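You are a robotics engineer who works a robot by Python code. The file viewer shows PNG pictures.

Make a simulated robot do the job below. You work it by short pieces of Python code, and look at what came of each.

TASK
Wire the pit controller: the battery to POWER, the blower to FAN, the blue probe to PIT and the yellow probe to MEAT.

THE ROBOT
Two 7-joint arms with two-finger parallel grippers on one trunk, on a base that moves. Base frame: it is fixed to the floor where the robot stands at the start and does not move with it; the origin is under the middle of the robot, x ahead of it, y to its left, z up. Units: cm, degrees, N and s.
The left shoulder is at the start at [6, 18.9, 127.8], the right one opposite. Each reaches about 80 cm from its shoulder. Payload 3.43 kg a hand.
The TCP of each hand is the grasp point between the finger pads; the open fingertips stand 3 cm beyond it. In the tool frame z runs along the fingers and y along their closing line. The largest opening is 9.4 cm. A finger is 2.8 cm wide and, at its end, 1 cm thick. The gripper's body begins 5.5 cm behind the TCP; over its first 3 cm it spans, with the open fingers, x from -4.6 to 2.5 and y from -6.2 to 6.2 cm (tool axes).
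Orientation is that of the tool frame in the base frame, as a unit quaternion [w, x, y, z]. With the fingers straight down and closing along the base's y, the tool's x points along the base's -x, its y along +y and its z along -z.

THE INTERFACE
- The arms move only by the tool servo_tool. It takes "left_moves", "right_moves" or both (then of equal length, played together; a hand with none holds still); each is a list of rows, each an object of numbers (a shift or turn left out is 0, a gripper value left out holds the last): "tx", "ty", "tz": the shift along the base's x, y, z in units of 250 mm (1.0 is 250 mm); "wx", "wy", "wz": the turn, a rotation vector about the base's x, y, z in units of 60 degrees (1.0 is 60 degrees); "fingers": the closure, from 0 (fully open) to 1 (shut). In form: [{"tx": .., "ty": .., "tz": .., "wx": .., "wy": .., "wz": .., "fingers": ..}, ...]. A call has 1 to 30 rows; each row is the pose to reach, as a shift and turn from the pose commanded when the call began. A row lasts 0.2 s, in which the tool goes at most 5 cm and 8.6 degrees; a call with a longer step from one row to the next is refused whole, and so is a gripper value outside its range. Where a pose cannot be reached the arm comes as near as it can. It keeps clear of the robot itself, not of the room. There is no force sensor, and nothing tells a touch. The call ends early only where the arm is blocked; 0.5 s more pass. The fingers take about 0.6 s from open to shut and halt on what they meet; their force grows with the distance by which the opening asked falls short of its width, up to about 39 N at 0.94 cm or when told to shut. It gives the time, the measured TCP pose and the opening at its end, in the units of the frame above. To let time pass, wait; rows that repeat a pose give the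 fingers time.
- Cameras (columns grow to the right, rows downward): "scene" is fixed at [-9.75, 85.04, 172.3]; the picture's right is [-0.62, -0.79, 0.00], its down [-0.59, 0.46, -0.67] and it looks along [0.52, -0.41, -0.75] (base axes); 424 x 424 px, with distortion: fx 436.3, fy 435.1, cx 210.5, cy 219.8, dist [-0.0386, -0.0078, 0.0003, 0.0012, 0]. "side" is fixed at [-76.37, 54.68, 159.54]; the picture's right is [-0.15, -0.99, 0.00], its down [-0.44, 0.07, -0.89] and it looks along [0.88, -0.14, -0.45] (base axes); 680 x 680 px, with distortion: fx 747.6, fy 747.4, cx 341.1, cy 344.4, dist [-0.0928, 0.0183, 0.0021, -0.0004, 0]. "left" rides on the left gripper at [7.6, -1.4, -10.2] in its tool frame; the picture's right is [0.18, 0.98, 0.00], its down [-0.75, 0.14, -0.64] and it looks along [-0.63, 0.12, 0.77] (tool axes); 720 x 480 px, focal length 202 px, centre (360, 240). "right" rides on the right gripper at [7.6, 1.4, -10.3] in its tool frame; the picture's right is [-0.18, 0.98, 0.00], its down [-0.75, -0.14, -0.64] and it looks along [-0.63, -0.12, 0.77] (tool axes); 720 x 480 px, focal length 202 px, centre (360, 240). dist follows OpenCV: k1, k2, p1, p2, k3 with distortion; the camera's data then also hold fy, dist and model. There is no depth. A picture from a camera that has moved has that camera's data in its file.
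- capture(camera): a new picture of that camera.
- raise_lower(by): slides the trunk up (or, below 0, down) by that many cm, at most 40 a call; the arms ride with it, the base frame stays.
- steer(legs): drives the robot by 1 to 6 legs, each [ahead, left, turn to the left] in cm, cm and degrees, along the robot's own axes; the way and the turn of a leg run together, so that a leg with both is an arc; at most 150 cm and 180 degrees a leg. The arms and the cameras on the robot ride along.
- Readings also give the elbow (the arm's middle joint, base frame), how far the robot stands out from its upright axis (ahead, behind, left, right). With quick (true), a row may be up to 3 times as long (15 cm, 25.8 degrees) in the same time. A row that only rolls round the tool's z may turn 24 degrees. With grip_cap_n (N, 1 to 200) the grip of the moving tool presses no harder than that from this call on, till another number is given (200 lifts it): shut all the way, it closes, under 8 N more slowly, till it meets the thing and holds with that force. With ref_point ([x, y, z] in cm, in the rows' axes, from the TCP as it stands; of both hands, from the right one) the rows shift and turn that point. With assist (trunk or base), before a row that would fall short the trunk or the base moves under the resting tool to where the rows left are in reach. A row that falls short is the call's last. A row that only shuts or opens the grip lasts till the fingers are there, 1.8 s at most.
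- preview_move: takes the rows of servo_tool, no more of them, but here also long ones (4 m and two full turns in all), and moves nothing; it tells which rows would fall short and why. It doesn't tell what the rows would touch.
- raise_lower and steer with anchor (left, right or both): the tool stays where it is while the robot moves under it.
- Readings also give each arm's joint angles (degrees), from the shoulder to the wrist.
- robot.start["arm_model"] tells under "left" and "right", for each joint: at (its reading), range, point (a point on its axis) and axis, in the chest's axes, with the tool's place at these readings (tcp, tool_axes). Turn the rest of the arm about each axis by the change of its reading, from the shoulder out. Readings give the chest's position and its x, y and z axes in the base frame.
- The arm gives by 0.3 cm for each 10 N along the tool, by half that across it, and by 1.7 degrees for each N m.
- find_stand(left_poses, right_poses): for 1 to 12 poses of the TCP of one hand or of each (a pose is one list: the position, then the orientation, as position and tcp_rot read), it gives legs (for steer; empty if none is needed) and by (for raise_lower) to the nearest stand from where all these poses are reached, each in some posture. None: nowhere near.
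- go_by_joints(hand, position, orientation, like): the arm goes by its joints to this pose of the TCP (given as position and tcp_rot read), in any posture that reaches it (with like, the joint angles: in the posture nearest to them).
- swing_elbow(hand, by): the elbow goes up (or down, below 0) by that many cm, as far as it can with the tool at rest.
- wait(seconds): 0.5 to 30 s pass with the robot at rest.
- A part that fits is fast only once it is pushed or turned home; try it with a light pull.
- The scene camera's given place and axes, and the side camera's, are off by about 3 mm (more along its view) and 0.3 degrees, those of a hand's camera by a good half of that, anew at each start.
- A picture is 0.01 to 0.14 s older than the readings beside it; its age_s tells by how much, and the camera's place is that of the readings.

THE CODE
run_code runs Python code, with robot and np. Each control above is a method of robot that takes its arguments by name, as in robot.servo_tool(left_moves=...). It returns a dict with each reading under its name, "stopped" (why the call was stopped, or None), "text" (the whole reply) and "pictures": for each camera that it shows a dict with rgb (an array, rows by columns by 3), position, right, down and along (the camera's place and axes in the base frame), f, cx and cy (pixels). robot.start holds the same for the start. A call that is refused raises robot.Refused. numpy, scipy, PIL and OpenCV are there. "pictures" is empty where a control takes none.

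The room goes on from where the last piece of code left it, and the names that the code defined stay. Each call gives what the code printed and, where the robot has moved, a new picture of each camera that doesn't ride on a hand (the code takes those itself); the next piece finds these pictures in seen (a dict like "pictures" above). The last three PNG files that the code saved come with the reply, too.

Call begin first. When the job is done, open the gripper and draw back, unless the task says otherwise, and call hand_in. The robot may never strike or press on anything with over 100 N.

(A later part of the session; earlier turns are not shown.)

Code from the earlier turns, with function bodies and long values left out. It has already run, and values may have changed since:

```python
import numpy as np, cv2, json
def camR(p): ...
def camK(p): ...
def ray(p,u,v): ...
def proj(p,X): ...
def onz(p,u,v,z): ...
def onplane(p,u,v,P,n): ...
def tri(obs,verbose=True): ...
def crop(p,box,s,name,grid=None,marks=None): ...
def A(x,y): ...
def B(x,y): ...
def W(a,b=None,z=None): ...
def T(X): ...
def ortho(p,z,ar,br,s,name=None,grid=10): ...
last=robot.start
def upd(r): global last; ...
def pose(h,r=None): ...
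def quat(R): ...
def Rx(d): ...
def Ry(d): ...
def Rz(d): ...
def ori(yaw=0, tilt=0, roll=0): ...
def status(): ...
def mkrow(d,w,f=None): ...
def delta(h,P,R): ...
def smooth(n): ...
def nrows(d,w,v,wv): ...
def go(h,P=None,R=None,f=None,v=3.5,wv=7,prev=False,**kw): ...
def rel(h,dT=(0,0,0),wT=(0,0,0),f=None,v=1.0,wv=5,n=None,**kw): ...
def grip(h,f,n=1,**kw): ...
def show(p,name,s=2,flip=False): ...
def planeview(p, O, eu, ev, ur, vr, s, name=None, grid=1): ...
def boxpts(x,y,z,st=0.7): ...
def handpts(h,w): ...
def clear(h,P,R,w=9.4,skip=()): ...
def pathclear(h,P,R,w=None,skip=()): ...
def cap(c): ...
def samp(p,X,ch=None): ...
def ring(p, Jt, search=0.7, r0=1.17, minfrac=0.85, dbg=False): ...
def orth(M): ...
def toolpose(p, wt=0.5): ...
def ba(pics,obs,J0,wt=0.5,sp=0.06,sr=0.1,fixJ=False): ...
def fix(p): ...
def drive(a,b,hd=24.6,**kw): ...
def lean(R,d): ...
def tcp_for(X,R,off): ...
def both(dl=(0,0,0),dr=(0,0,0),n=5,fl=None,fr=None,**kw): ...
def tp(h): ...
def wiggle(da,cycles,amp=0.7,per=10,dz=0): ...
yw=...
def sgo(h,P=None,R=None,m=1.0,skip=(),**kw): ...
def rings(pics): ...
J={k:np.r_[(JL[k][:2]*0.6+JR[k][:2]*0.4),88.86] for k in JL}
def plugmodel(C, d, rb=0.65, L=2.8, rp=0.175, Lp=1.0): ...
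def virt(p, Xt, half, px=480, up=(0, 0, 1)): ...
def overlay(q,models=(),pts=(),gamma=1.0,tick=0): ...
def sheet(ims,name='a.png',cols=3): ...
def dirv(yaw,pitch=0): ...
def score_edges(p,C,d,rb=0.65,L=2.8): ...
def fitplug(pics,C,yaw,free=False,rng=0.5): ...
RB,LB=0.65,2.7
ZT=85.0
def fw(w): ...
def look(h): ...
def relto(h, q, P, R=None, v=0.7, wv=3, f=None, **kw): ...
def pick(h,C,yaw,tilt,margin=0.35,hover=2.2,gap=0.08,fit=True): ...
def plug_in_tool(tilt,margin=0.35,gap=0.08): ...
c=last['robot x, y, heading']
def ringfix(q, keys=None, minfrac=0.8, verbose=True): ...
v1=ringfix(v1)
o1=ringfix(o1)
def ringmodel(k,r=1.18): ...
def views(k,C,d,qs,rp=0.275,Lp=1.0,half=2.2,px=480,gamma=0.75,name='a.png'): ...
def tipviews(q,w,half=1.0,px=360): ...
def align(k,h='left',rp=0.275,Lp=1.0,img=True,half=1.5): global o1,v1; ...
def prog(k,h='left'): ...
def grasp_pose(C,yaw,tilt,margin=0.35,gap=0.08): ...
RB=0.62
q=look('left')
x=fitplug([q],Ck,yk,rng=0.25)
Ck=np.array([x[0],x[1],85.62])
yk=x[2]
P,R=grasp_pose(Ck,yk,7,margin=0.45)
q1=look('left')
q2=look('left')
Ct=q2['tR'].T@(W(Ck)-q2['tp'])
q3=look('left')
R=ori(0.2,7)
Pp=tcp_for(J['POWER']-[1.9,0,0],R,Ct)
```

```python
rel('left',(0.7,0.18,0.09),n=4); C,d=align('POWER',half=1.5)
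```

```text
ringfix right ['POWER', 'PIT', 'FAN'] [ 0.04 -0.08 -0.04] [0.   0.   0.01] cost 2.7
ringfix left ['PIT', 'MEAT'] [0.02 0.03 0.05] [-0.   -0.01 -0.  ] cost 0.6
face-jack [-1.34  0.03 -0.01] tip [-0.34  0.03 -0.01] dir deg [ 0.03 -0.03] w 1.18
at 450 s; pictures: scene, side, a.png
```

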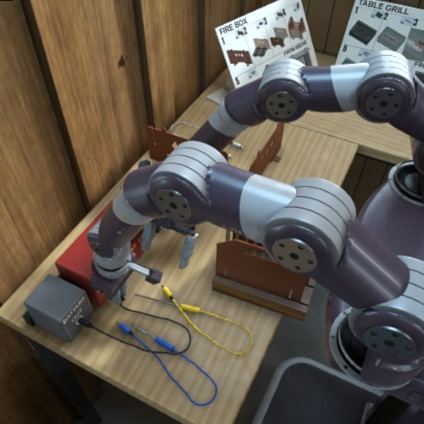

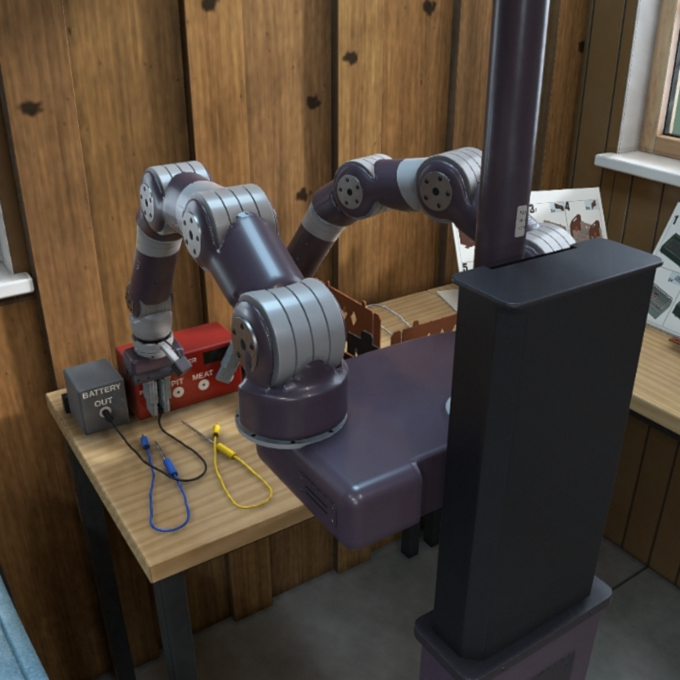

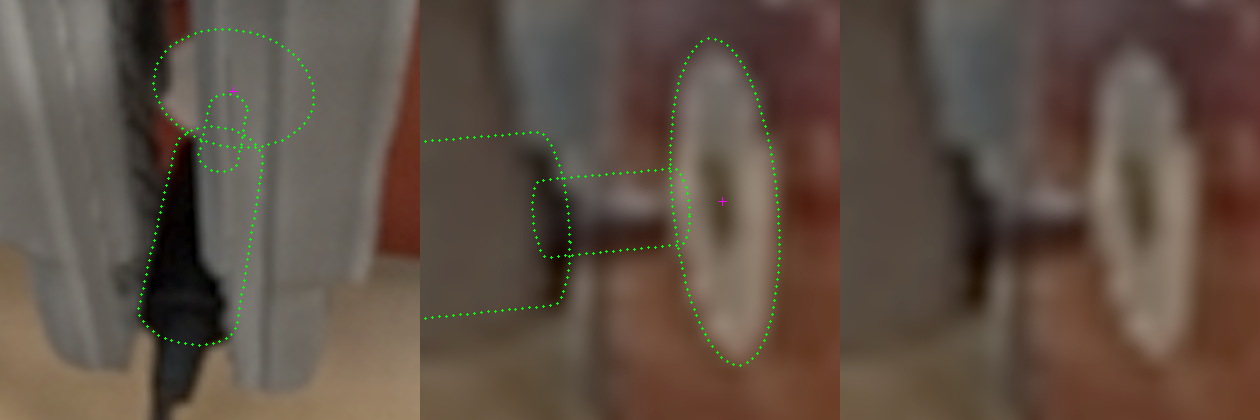

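```python
def insert(k,a0,h='left',Lp=1.0,trim=(0,0),over=0.4):
    rel(h,(0.05,trim[0],trim[1]),n=2); cmd=a0+0.05; m=None
    st=-Lp+0.3-cmd; rel(h,(st,0,0),n=7); cmd+=st; m=prog(k,h); print('cmd %.2f'%cmd,m)
    if cmd-m[0]>0.26: print('lagging at the mouth'); return cmd,m
    while cmd<over-0.01:
        st=min(0.28,over-cmd); rel(h,(st,0,0),n=4); cmd+=st; m=prog(k,h); print('cmd %.2f'%cmd,m)
        if cmd-m[0]>0.55: print('lag limit'); break
    return cmd,m
cmd,m=insert('POWER',-1.34,trim=(-0.03,0.05)); C,d=align('POWER')
```

```text
cmd -0.70 [-0.73 -0.    0.1  -0.04  0.02]
cmd -0.42 [-0.58 -0.    0.13  0.06 -0.32]
cmd -0.14 [-0.47 -0.    0.14  0.08 -0.7 ]
cmd 0.14 [-0.08 -0.    0.13 -0.08 -0.49]
cmd 0.40 [-0.03 -0.01  0.12  0.03 -0.73]
ringfix right ['PIT', 'FAN'] [ 0.06 -0.07 -0.09] [-0.06 -0.02  0.01] cost 3.5
ringfix left ['PIT', 'MEAT'] [-0.    0.    0.02] [ 0.    0.   -0.01] cost 0.1
face-jack [-0.03 -0.01  0.12] tip [ 0.97 -0.01  0.11] dir deg [ 0.03 -0.74] w 1.18
at 459 s; pictures: scene, side, a.png
```

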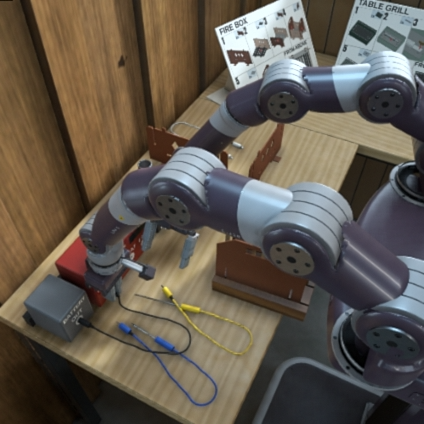

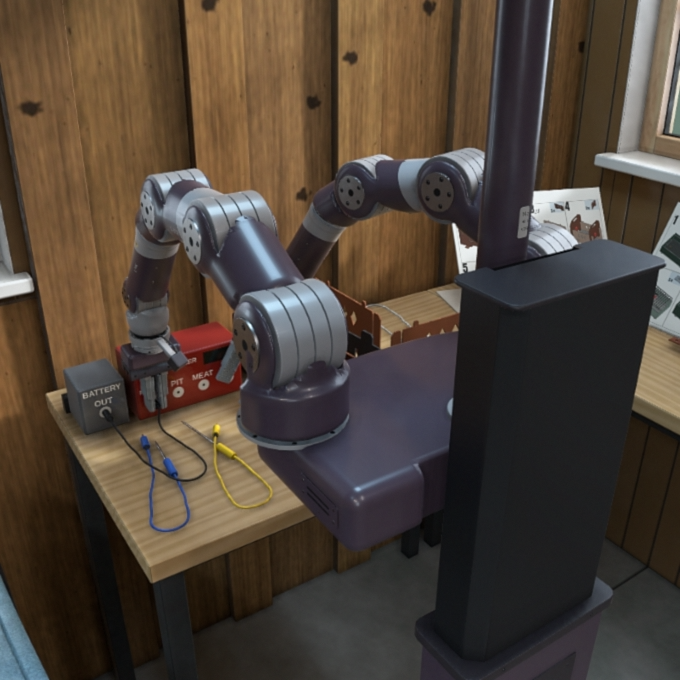

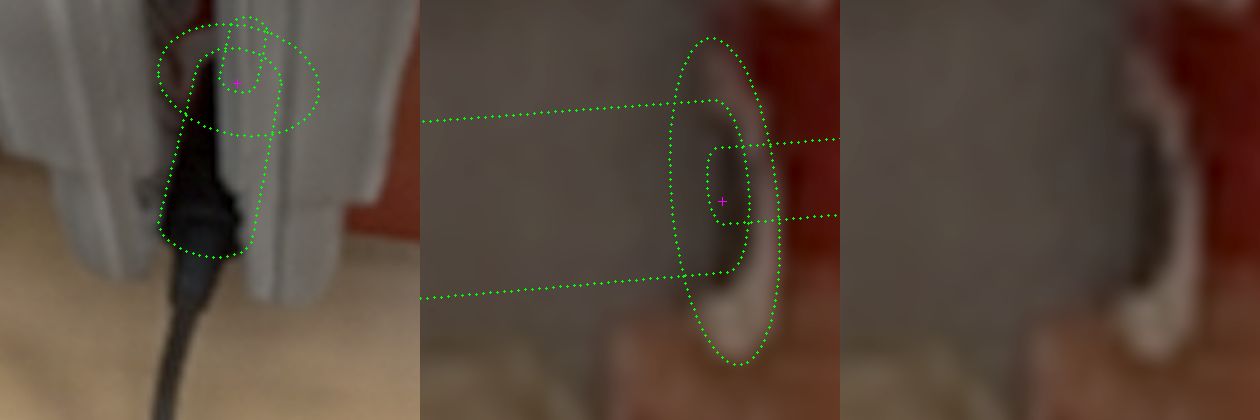

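```python
def finish(k,cmd,m,h='left',up=(-0.6,0,4),wo=3.0):
    lag=cmd-m[0]
    rel(h,(0.06,0,0),n=2); print('push',prog(k,h))
    rel(h,(-(lag+0.06+0.1),0,0),n=6); print('light pull',prog(k,h))
    rel(h,(0.35,0,0),n=4); print('push again',prog(k,h)); rel(h,(-0.22,0,0),n=3)
    grip(h,fw(wo),n=4); rel(h,up,v=0.8)
    o=ringfix(look(h),verbose=False); v=ringfix(fix(cap('right' if h=='left' else 'left')),verbose=False)
    M=plugmodel(J[k],[1,0,0],RB,LB,0.275,1.0)[:1]+[ringmodel(k)]
    sheet([overlay(virt(o,J[k]-[1.5,0,0],3,380),M,gamma=0.75),overlay(virt(v,J[k]-[1.5,0,0],3,380),gamma=0.75)])
finish('POWER',cmd,m)
```

```text
push [-0.02 -0.01  0.11  0.03 -0.74]
light pull [-0.02 -0.01  0.11  0.07  0.03]
push again [ 0.   -0.02  0.09  0.01 -0.39]
at 468 s; pictures: scene, side, a.png
```

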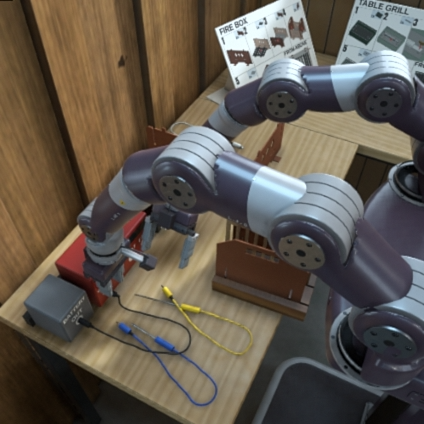

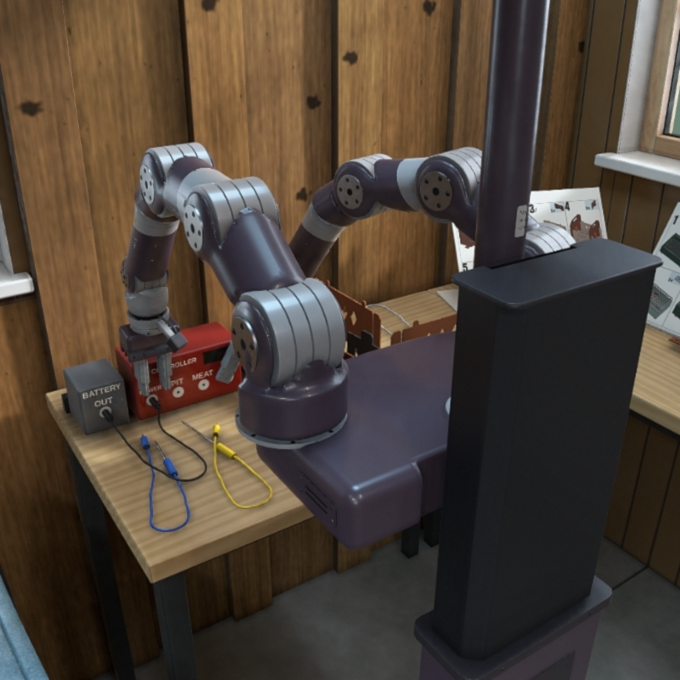

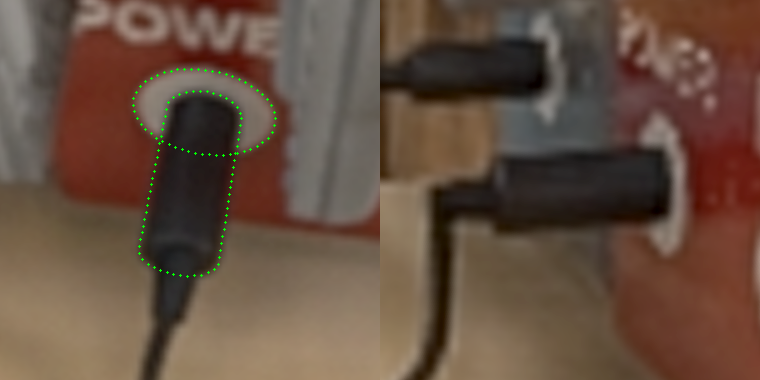

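```python
sgo('right',[63,28,106],ori(88,25),m=0.7); sgo('right',[58,6,114],ori(30,10))
sgo('left',[63,46,106],ori(0,10),f=0); sgo('left',[50,46,116],ori(0,10))
sgo('right',[50,6,118],ori(60,5))
upd(robot.raise_lower(by=130-last['chest position'][2]))
drive(12,3); c=last['robot x, y, heading']; upd(robot.steer(legs=[[0,0,float(19.5-c[2])]])); drive(24,2.5,hd=last['robot x, y, heading'][2]); status()
Cw=np.array([68.0,-11.7,85.62]); yw=172
P,R=grasp_pose(Cw,yw,12); print(P,clear('right',P,R,2.8))
sgo('right',[68,-12,112],ori(100,5)); print(go('right',P,R,prev=True))
sgo('right',P+[0,0,16],R); sgo('right',P+[0,0,4],R,v=2); q=look('right'); status()
x=fitplug([q],Cw,yw,rng=0.4); print(x)
sheet([overlay(virt(q,Cw+[1,0,0],3.5,400),plugmodel([x[0],x[1],85.62],dirv(x[2]),RB,LB,0.275,1.0),gamma=0.9)])
```

```text
Traceback (most recent call last):
  File "code71", line 3, in <module>
    sgo('left',[63,46,106],ori(0,10),f=0); sgo('left',[50,46,116],ori(0,10))
    ~~~^^^^^^^^^^^^^^^^^^^^^^^^^^^^^^^^^^
  File "code36", line 4, in sgo
    if c[0]<m: raise RuntimeError('too close %s'%(c,))
               ^^^^^^^^^^^^^^^^^^^^^^^^^^^^^^^^^^^^^^^
RuntimeError: too close (0.92, 'finger', 'ctl')
at 472 s; pictures: scene, side
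```

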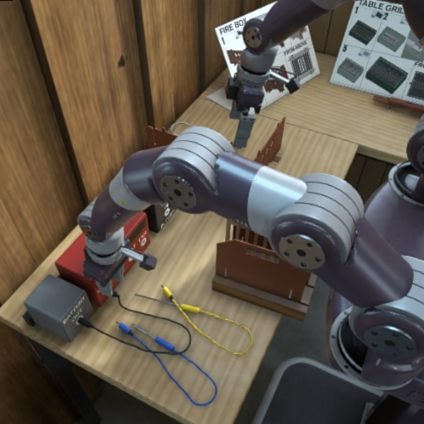

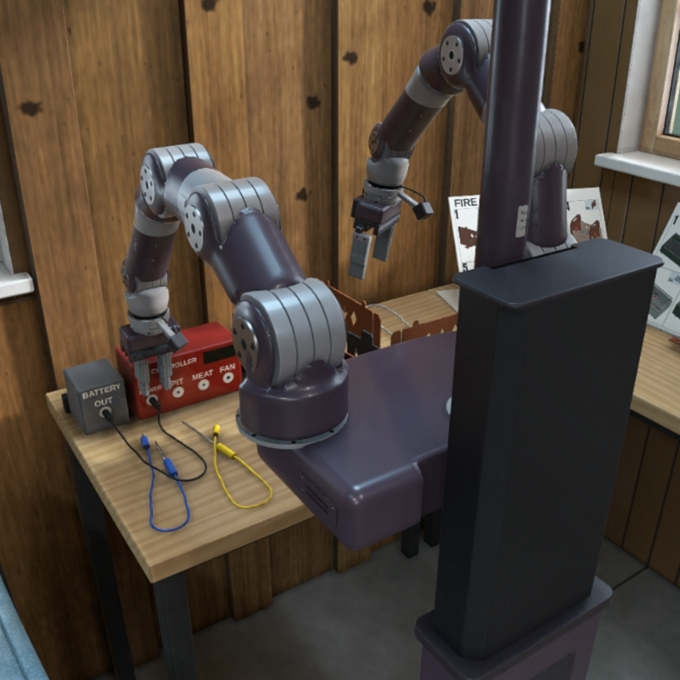

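```python
sgo('left',[63,46,106],ori(0,10),f=0,m=0.6); sgo('left',[50,46,116],ori(0,10))
sgo('right',[50,6,118],ori(60,5))
upd(robot.raise_lower(by=130-last['chest position'][2]))
drive(12,3); c=last['robot x, y, heading']; upd(robot.steer(legs=[[0,0,float(19.5-c[2])]])); drive(24,2.5,hd=last['robot x, y, heading'][2]); status()
Cw=np.array([68.0,-11.7,85.62]); yw=172
P,R=grasp_pose(Cw,yw,12); print(P,clear('right',P,R,2.8))
sgo('right',[68,-12,112],ori(100,5)); print(go('right',P,R,prev=True))
sgo('right',P+[0,0,16],R); sgo('right',P+[0,0,4],R,v=2); q=look('right'); status()
x=fitplug([q],Cw,yw,rng=0.4); print(x)
sheet([overlay(virt(q,Cw+[1,0,0],3.5,400),plugmodel([x[0],x[1],85.62],dirv(x[2]),RB,LB,0.275,1.0),gamma=0.9)])
```

```text
left T [ 63.97  18.22 121.79] z [ 0.17 -0.02 -0.99] y [ 0.09  1.   -0.  ] w 9.39 j [0.7, -2.3, 21.4, 118.0, 0.2, 32.9, -0.9]
right T [ 60.3  -21.59 123.81] z [ 0.05  0.07 -1.  ] y [-0.82  0.57 -0.  ] w 9.38 j [6.0, -1.6, 23.3, 108.3, 6.1, 48.1, -70.5]
base [24.24  3.06] 19.3 chest z 129.7 clock 483.3 01:48
[ 70.33 -11.93  88.31] [(0.08, 'finger', 'table'), (3.82, 'body', 'stand1'), (7.36, 'finger', 'stand1')]
every row is in reach
left T [ 63.98  18.25 121.77] z [ 0.17 -0.02 -0.99] y [ 0.09  1.   -0.  ] w 9.39 j [0.7, -2.3, 21.5, 118.0, 0.2, 32.8, -0.9]
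right T [ 70.26 -12.01  92.39] z [-0.2   0.02 -0.98] y [-0.14 -0.99  0.01] w 9.38 j [-10.6, 61.5, 26.8, 61.8, 3.6, 41.3, -169.9]
base [24.21  3.06] 19.3 chest z 129.7 clock 491.7 01:48
[ 68.   -11.94 170.85]
at 492 s; pictures: scene, side, a.png
```

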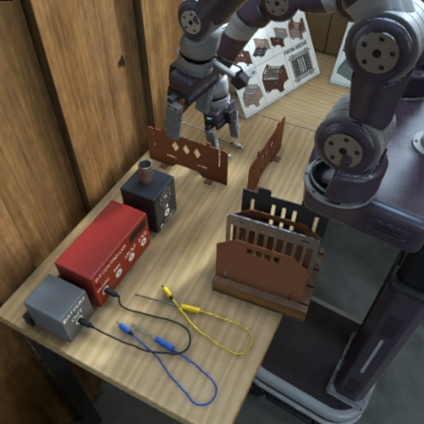

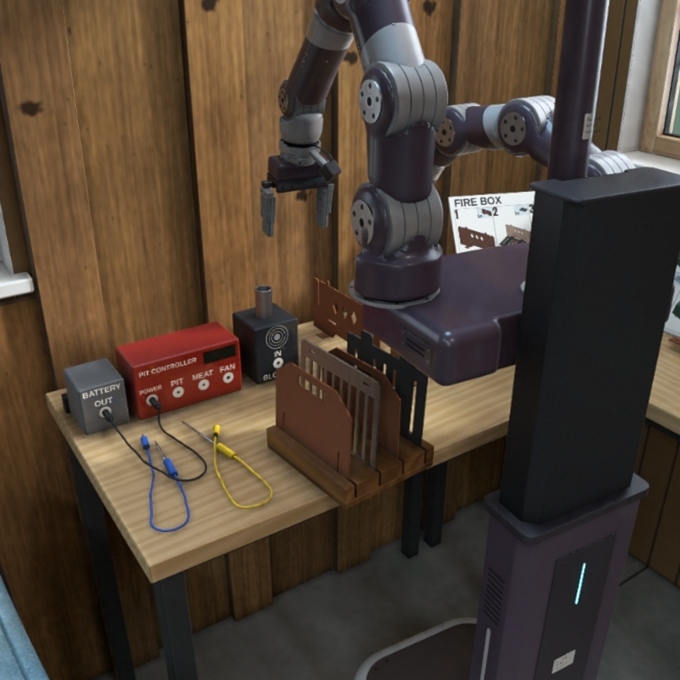

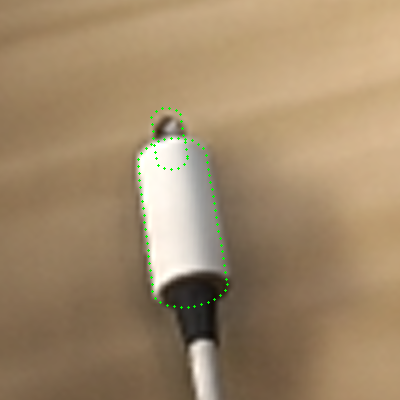

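```python
grip('right',fw(3.0),n=4)
q,q1,Cw,yw=pick('right',np.array([68.0,-11.94,85.62]),170.8,12,margin=0.4,gap=0.1)
grip('right',1,grip_cap_n=200); q2=look('right'); print(last['right_width'])
Ct=q2['tR'].T@(W(Cw)-q2['tp']); Ct1=q1['tR'].T@(W(Cw)-q1['tp']); print(Ct,Ct1,plug_in_tool(12,0.4,0.1)); Ct=(Ct+Ct1+plug_in_tool(12,0.4,0.1)[0])/3; Ct[1]=0.1; dt=plug_in_tool(12)[1]
rel('right',(1,0,5),v=1); sgo('right',[75,-14,104],ori(165,8),v=1.5); sgo('right',[78,-15,114],ori(95,8),v=1.5); s1=cap('scene')
sgo('right',[78,-16,122],ori(30,25),v=1.5); q3=look('right'); status(); s2=cap('scene')
sheet([overlay(virt(k,T(k['tp']+k['tR']@[0,0,2.5]),4,320),gamma=0.9) for k in(q1,q3)]+[crop(s,(130,20,290,180),2,None) for s in(s1,s2)],cols=4)
```

```text
fit [ 67.86 -11.9  171.22]
at [-0.02  0.06 -0.08] [-10.3, 69.2, 25.7, 56.4, 4.2, 40.1, -169.4]
1.14
[-1.8   0.13  3.07] [-1.78  0.16  3.05] (array([-1.78,  0.1 ,  3.11]), array([-0.98,  0.  ,  0.21]))
left T [ 63.96  18.23 121.78] z [ 0.17 -0.02 -0.99] y [ 0.09  1.   -0.  ] w 9.39 j [0.7, -2.3, 21.5, 118.0, 0.2, 32.8, -0.9]
right T [ 77.95 -15.97 122.02] z [ 0.37  0.21 -0.9 ] y [-0.5   0.87 -0.  ] w 1.14 j [-0.5, 21.8, 18.4, 87.6, 25.9, 33.7, -54.2]
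base [24.21  3.06] 19.3 chest z 129.7 clock 508.5 01:48
at 509 s; pictures: scene, side, a.png
```

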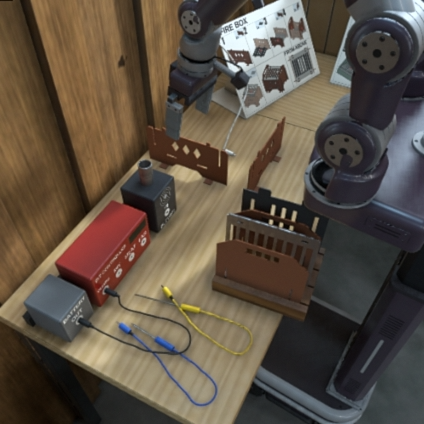

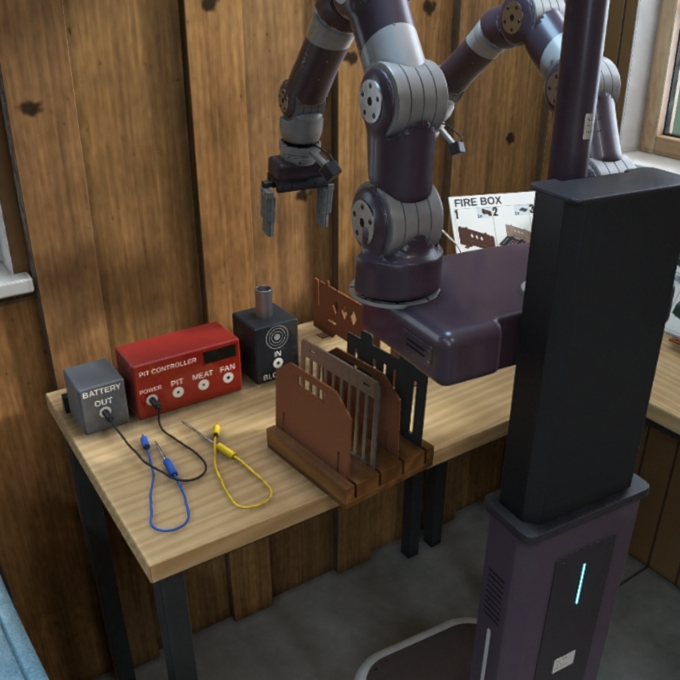

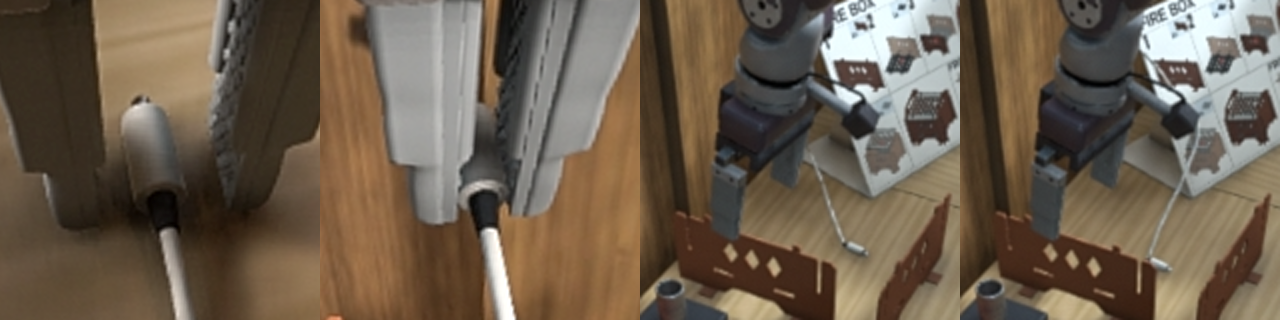

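```python
sgo('right',[75,-15,127],ori(5,42),v=1.2,wv=4)
upd(robot.raise_lower(by=5.5)); upd(robot.raise_lower(by=5.5))
sgo('right',[74,-15,150],ori(0,55),v=1.0,wv=3); upd(robot.wait(seconds=1))
sgo('right',[72,-14,163],ori(0,62),v=1.0,wv=3); upd(robot.wait(seconds=2)); status()
s=cap('scene'); crop(s,(130,0,330,200),2,'a.png',20)
```

```text
left T [ 64.02  18.23 132.72] z [ 0.17 -0.02 -0.99] y [ 0.09  1.   -0.  ] w 9.39 j [0.7, -1.8, 20.3, 118.4, 0.2, 33.2, -0.9]
right T [ 71.95 -13.82 163.1 ] z [ 0.89  0.   -0.46] y [-0.  1. -0.] w 1.14 j [-11.6, -2.7, -12.4, 112.3, -15.3, 21.3, 17.2]
base [24.21  3.06] 19.3 chest z 140.61 clock 529.0 01:49
at 529 s; pictures: scene, side, a.png
```

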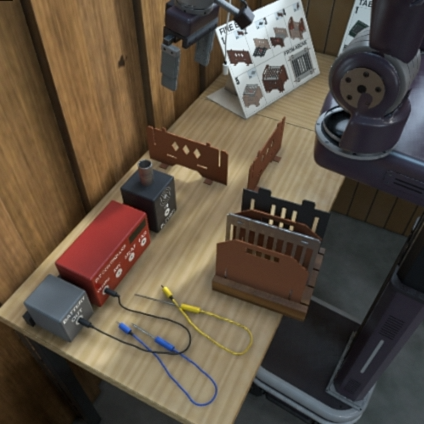

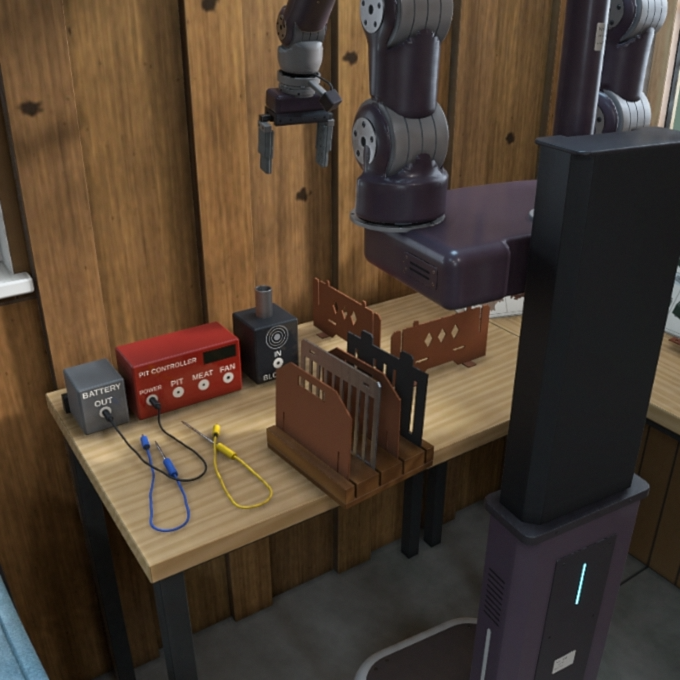

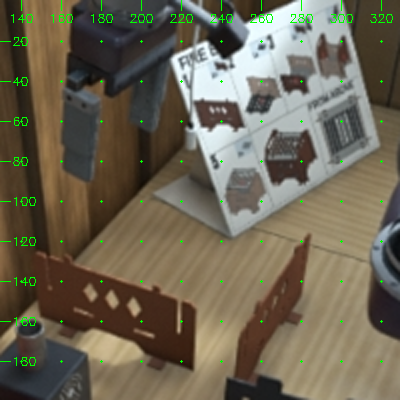

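```python
upd(robot.steer(legs=[[-12,0,0]])); upd(robot.steer(legs=[[0,0,5.3]])); drive(11.5,24); upd(robot.wait(seconds=3)); status()
sgo('right',[65,12,160],ori(0,62),v=0.8,wv=3); upd(robot.wait(seconds=3))
s=cap('scene'); print(T(pose('right')[0])); crop(s,(130,80,270,220),3,'a.png',20,marks=proj(s,W(63,12,109)))
```

```text
left T [ 49.93  43.22 132.76] z [ 0.17 -0.   -0.98] y [ 0.  1. -0.] w 9.39 j [0.7, -1.8, 20.3, 118.4, 0.2, 33.2, -0.9]
right T [ 60.91  11.96 163.12] z [ 0.88  0.08 -0.46] y [-0.09  1.    0.  ] w 1.14 j [-11.6, -2.7, -12.4, 112.3, -15.3, 21.3, 17.2]
base [11.65 24.11] 24.5 chest z 140.57 clock 536.8 01:50
[ 64.95  11.89 160.07]
at 543 s; pictures: scene, side, a.png
```

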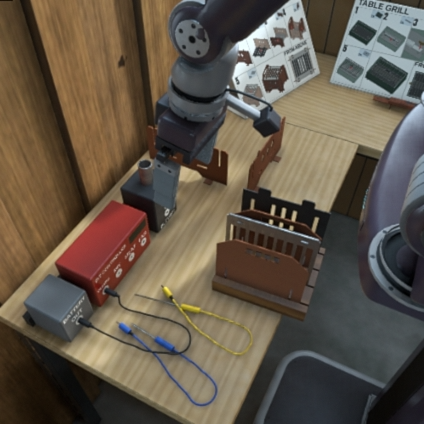

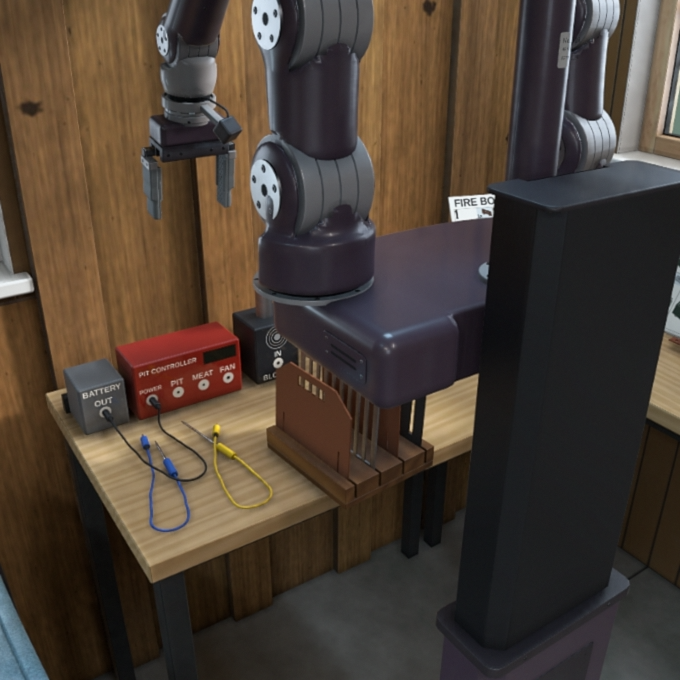

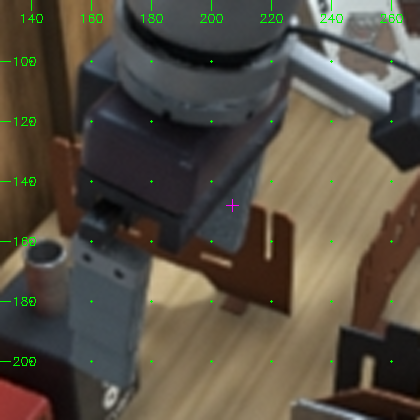

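```python
sgo('left',[58,47,131],ori(-80,18))
upd(robot.raise_lower(by=-9)); upd(robot.raise_lower(by=-8)); upd(robot.wait(seconds=2)); status()
q=look('left'); s=cap('scene'); Pr=tp('right')
sheet([overlay(virt(q,[63,12,95],14,420),pts=[[63,12,Pr[2]-51],[63,12,85]]),crop(s,(130,120,270,260),3,None,20,marks=proj(s,W(63,12,Pr[2]-51)))])
```

```text
left T [ 58.11  47.02 113.97] z [ 0.05 -0.31 -0.95] y [ 0.98  0.18 -0.  ] w 9.39 j [14.9, 19.1, 20.6, 91.4, 22.9, 52.9, -109.2]
right T [ 64.89  12.11 143.1 ] z [ 0.88  0.   -0.47] y [-0.  1.  0.] w 1.14 j [-13.3, 4.0, -9.6, 108.9, -37.0, 19.3, 41.7]
base [11.65 24.11] 24.5 chest z 123.64 clock 551.4 01:50
at 552 s; pictures: scene, side, a.png
```

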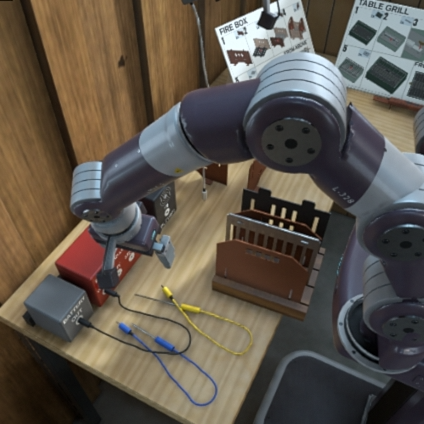

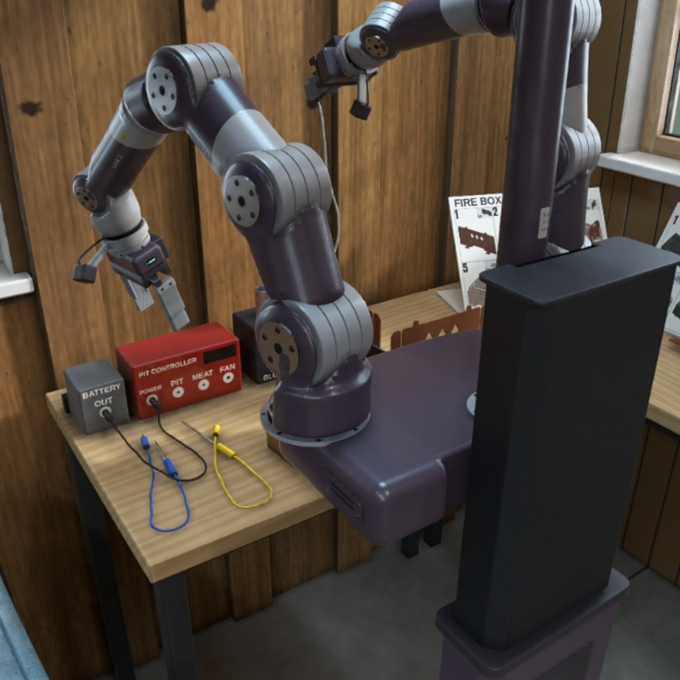

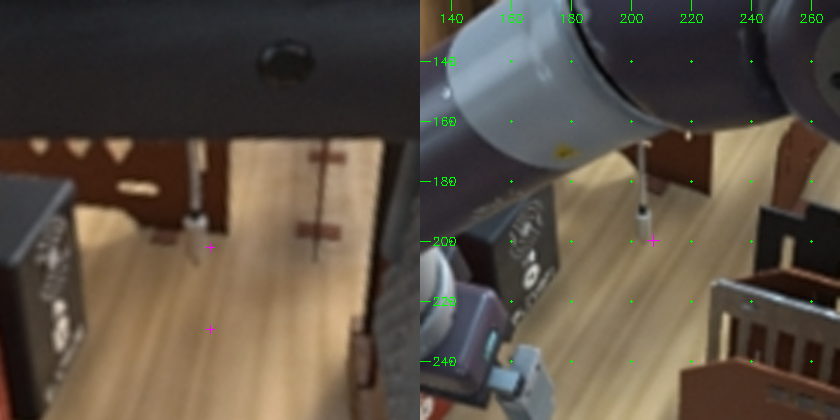

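```python
sgo('right',[69,9.5,141],ori(0,62),v=0.4); upd(robot.wait(seconds=3)); ims=[]
def snap():
    q=fix(cap('left')); ims.append(overlay(virt(q,[64,14,87],13,340))); return q
sgo('right',[69,9.5,137],ori(0,62),v=0.4); snap()
sgo('right',[63,9.5,134],ori(0,60),v=0.7); snap()
sgo('right',[62,11,128],ori(0,52),v=0.9,wv=3); snap()
sgo('right',[64,18,118],ori(0,35),v=1.0,wv=3); q=snap(); status()
sheet(ims,cols=4)
```

```text
left T [ 58.11  47.05 113.96] z [ 0.05 -0.31 -0.95] y [ 0.98  0.18 -0.  ] w 9.39 j [14.9, 19.0, 20.6, 91.4, 22.9, 52.9, -109.2]
right T [ 64.12  18.01 117.99] z [ 0.57  0.   -0.82] y [-0.  1.  0.] w 1.14 j [-20.3, 18.0, 9.3, 107.6, -45.2, 16.2, 60.7]
base [11.65 24.11] 24.5 chest z 123.64 clock 570.8 01:51
at 571 s; pictures: scene, side, a.png
```

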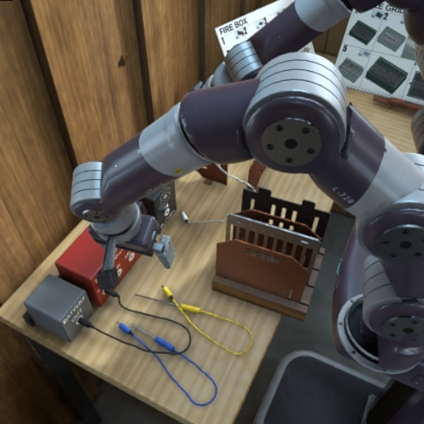

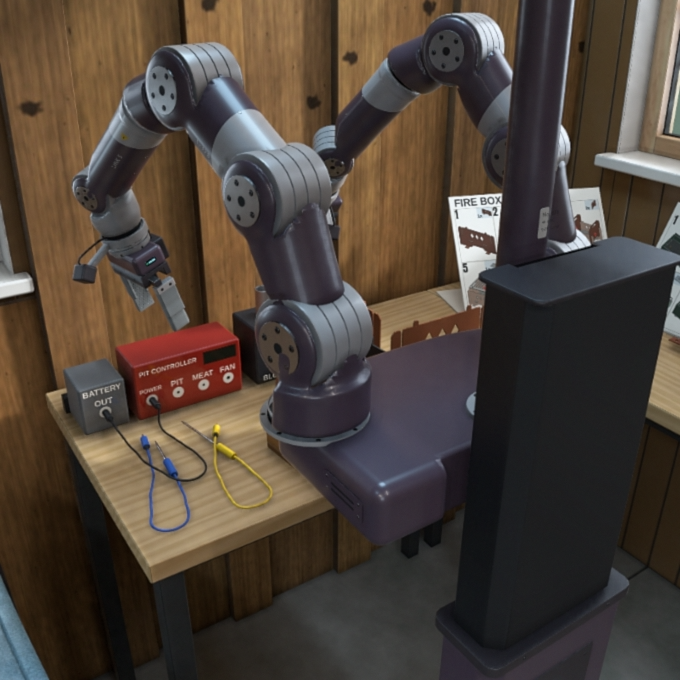

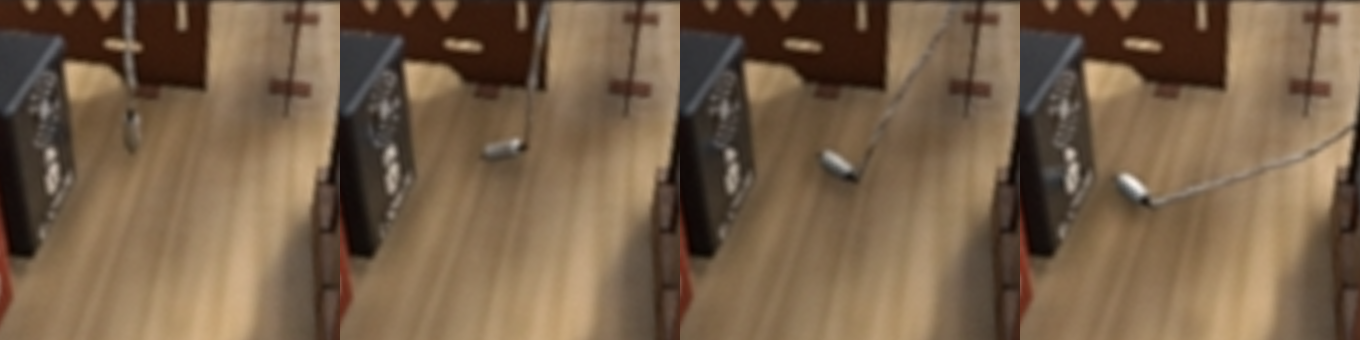

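```python
s=cap('scene')
sheet([overlay(virt(q,[56,14,92],22,520)),crop(s,(160,130,290,260),4,None,20)])
```

```text
at 572 s; pictures: a.png
```

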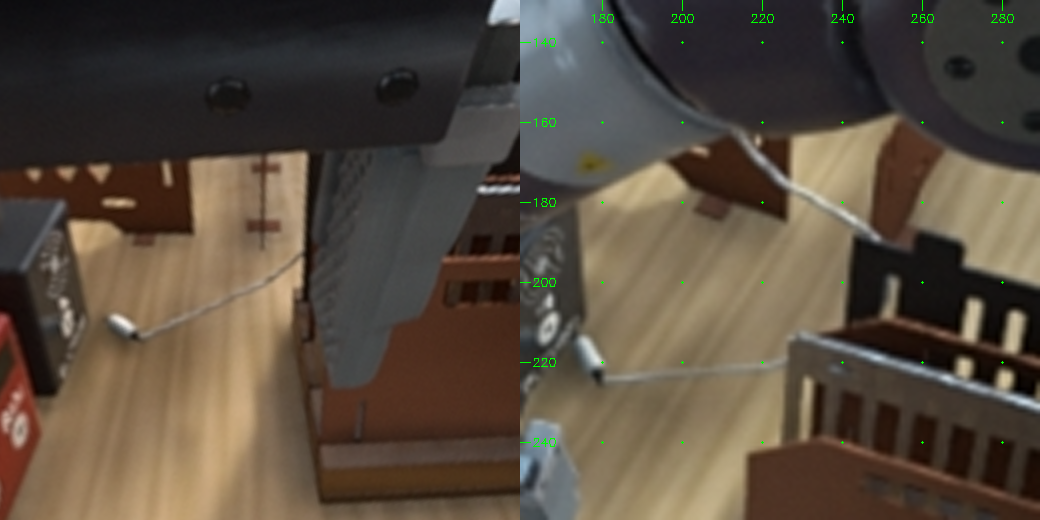

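```python
sgo('left',[62,52,106],ori(-85,20))
ims=[]
def snap():
    q=fix(cap('left')); ims.append(overlay(virt(q,[61,18,88],17,420))); return q
sgo('right',[69,27,116],ori(0,25),v=1.0,wv=3); snap()
sgo('right',[68,30,104],ori(0,14),v=1.0,wv=3); snap()
R=ori(0.2,12); Pp=tcp_for(J['FAN']-[1.9,0,0],R,Ct); print(clear('right',Pp,R,1.2),clear('right',Pp+[1.9,0,0],R,1.2))
sgo('right',Pp+[0,0,4],R,v=1.0,wv=3,m=0.8); snap(); status()
sheet(ims)
```

```text
[(0.86, 'body', 'blower'), (1.15, 'cam', 'plates'), (1.56, 'body', 'ctl')] [(0.15, 'body', 'blower'), (0.27, 'finger', 'ctl'), (1.15, 'body', 'ctl')]
left T [ 61.99  52.04 105.95] z [ 0.03 -0.34 -0.94] y [1.   0.08 0.  ] w 9.39 j [20.0, 36.6, 20.8, 77.2, 23.9, 53.0, -120.9]
right T [67.25 30.01 95.34] z [ 0.21  0.   -0.98] y [-0.  1.  0.] w 1.14 j [-28.8, 64.6, 4.3, 67.8, -10.6, 33.0, 37.0]
base [11.65 24.11] 24.5 chest z 123.58 clock 583.8 01:51
at 584 s; pictures: scene, side, a.png
```

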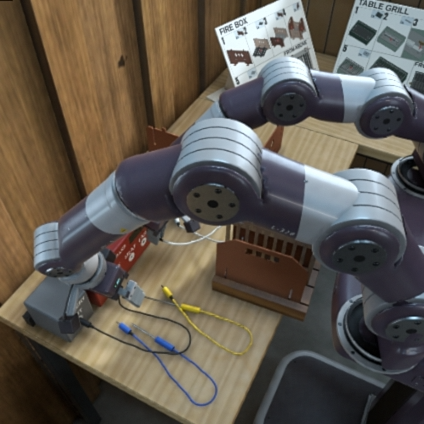

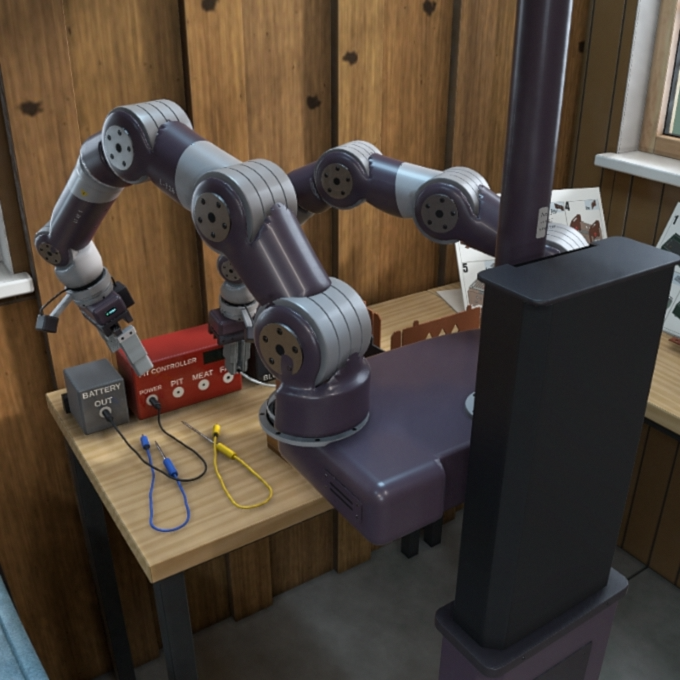

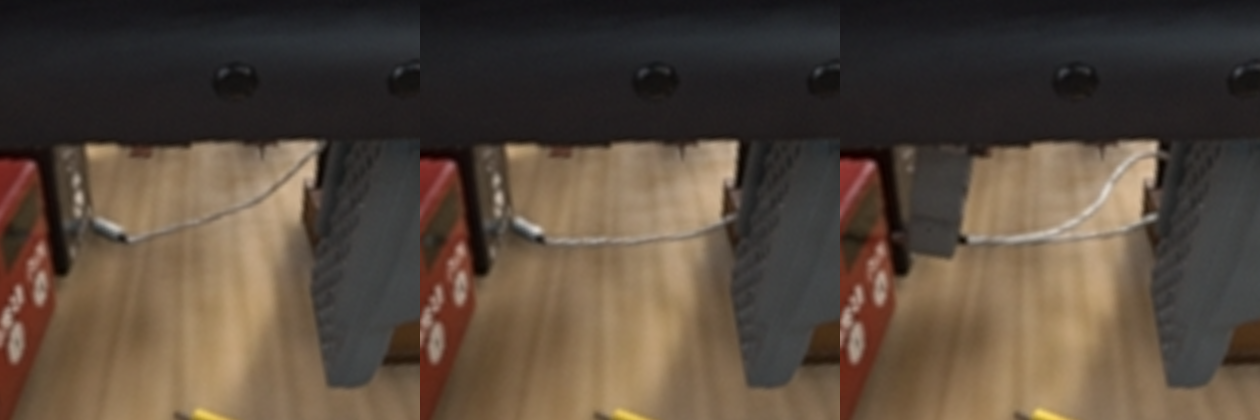

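```python
sgo('right',Pp,R,v=0.8,m=0.6)
sgo('left',[63.8,46,100],ori(-88,26),m=0.8); sgo('left',[63.9,44.5,94],ori(-88,30),v=1.2,m=0.7)
C,d=align('FAN','right',half=1.8); status()
sheet([overlay(virt(v1,[56,18,90],16,480)),overlay(virt(o1,[60,20,86],14,480))],'b.png')
```

```text
ringfix left ['MEAT', 'FAN'] [-0.02 -0.01  0.01] [-0.01 -0.   -0.  ] cost 0.2
ringfix right ['PIT', 'MEAT', 'IN'] [ 0.    0.06 -0.06] [-0.02 -0.    0.04] cost 1.4
face-jack [-1.96 -0.08  0.12] tip [-0.96 -0.08  0.12] dir deg [0.17 0.01] w 1.14
left T [63.89 44.55 94.  ] z [ 0.01 -0.5  -0.87] y [ 1.    0.03 -0.  ] w 9.39 j [14.5, 54.6, 24.9, 65.9, 39.8, 49.2, -133.1]
right T [67.18 29.87 91.75] z [ 0.21 -0.   -0.98] y [-0.  1. -0.] w 1.14 j [-28.7, 69.5, 5.1, 64.4, -11.2, 30.6, 37.6]
base [11.65 24.11] 24.5 chest z 123.58 clock 589.7 01:52
at 590 s; pictures: scene, side, a.png, b.png
```

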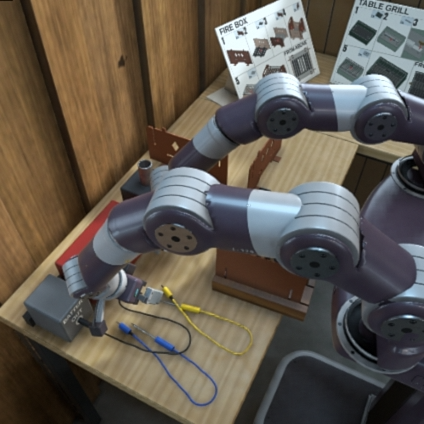

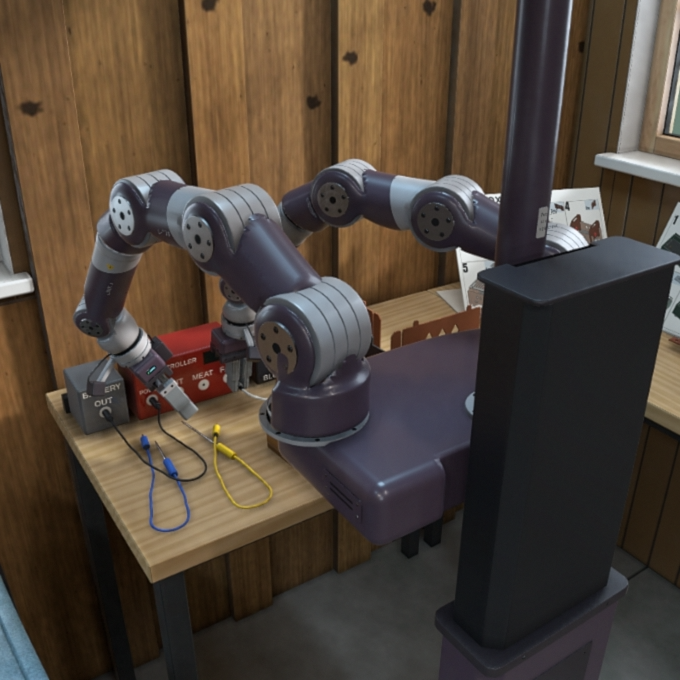

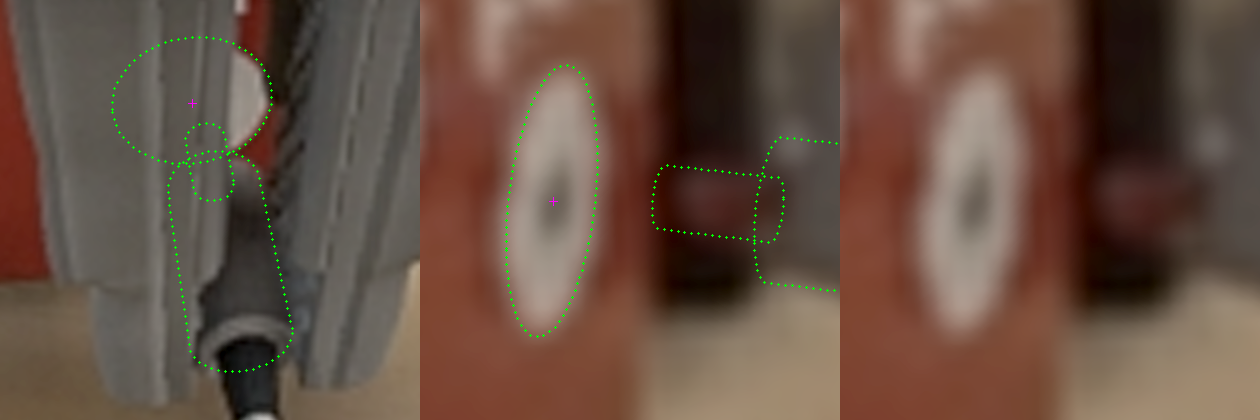

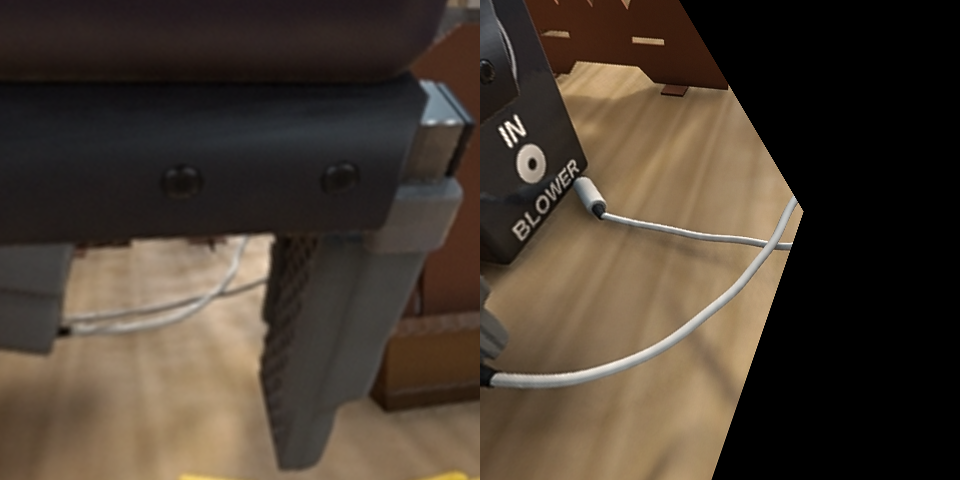

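```python
rel('right',(0.62,0.08,-0.12),n=4); C,d=align('FAN','right',half=1.5)
import shutil; shutil.copy('a.png','b.png')
e=C-J['FAN']
if abs(e[1])<0.12 and abs(e[2])<0.12:
    cmd,m=insert('FAN',e[0],'right',trim=(-e[1],-e[2])); C,d=align('FAN','right')
```

```text
ringfix left ['MEAT'] [-0.02 -0.01 -0.  ] [-0.    0.   -0.01] cost 0.1
ringfix right ['PIT', 'MEAT', 'IN'] [ 0.01 -0.05 -0.09] [-0.02 -0.    0.03] cost 1.7
face-jack [-1.4  -0.04 -0.02] tip [-0.4  -0.04 -0.02] dir deg [0.16 0.03] w 1.14
cmd -0.70 [-0.71  0.05 -0.01  0.21  0.04]
cmd -0.42 [-0.52  0.05 -0.01  0.24 -0.06]
cmd -0.14 [-0.35  0.05 -0.01  0.23 -0.35]
cmd 0.14 [-0.07  0.06 -0.01  0.17 -0.21]
cmd 0.40 [ 0.12  0.05 -0.    0.31 -0.41]
ringfix left ['MEAT'] [-0.11 -0.   -0.09] [ 0.01  0.04 -0.03] cost 3.1
ringfix right ['PIT', 'MEAT', 'IN'] [-0.01  0.1  -0.  ] [-0.04 -0.02  0.03] cost 2.6
face-jack [ 0.12  0.05 -0.  ] tip [ 1.12  0.06 -0.01] dir deg [ 0.31 -0.41] w 1.14
at 601 s; pictures: scene, side, b.png, a.png
```

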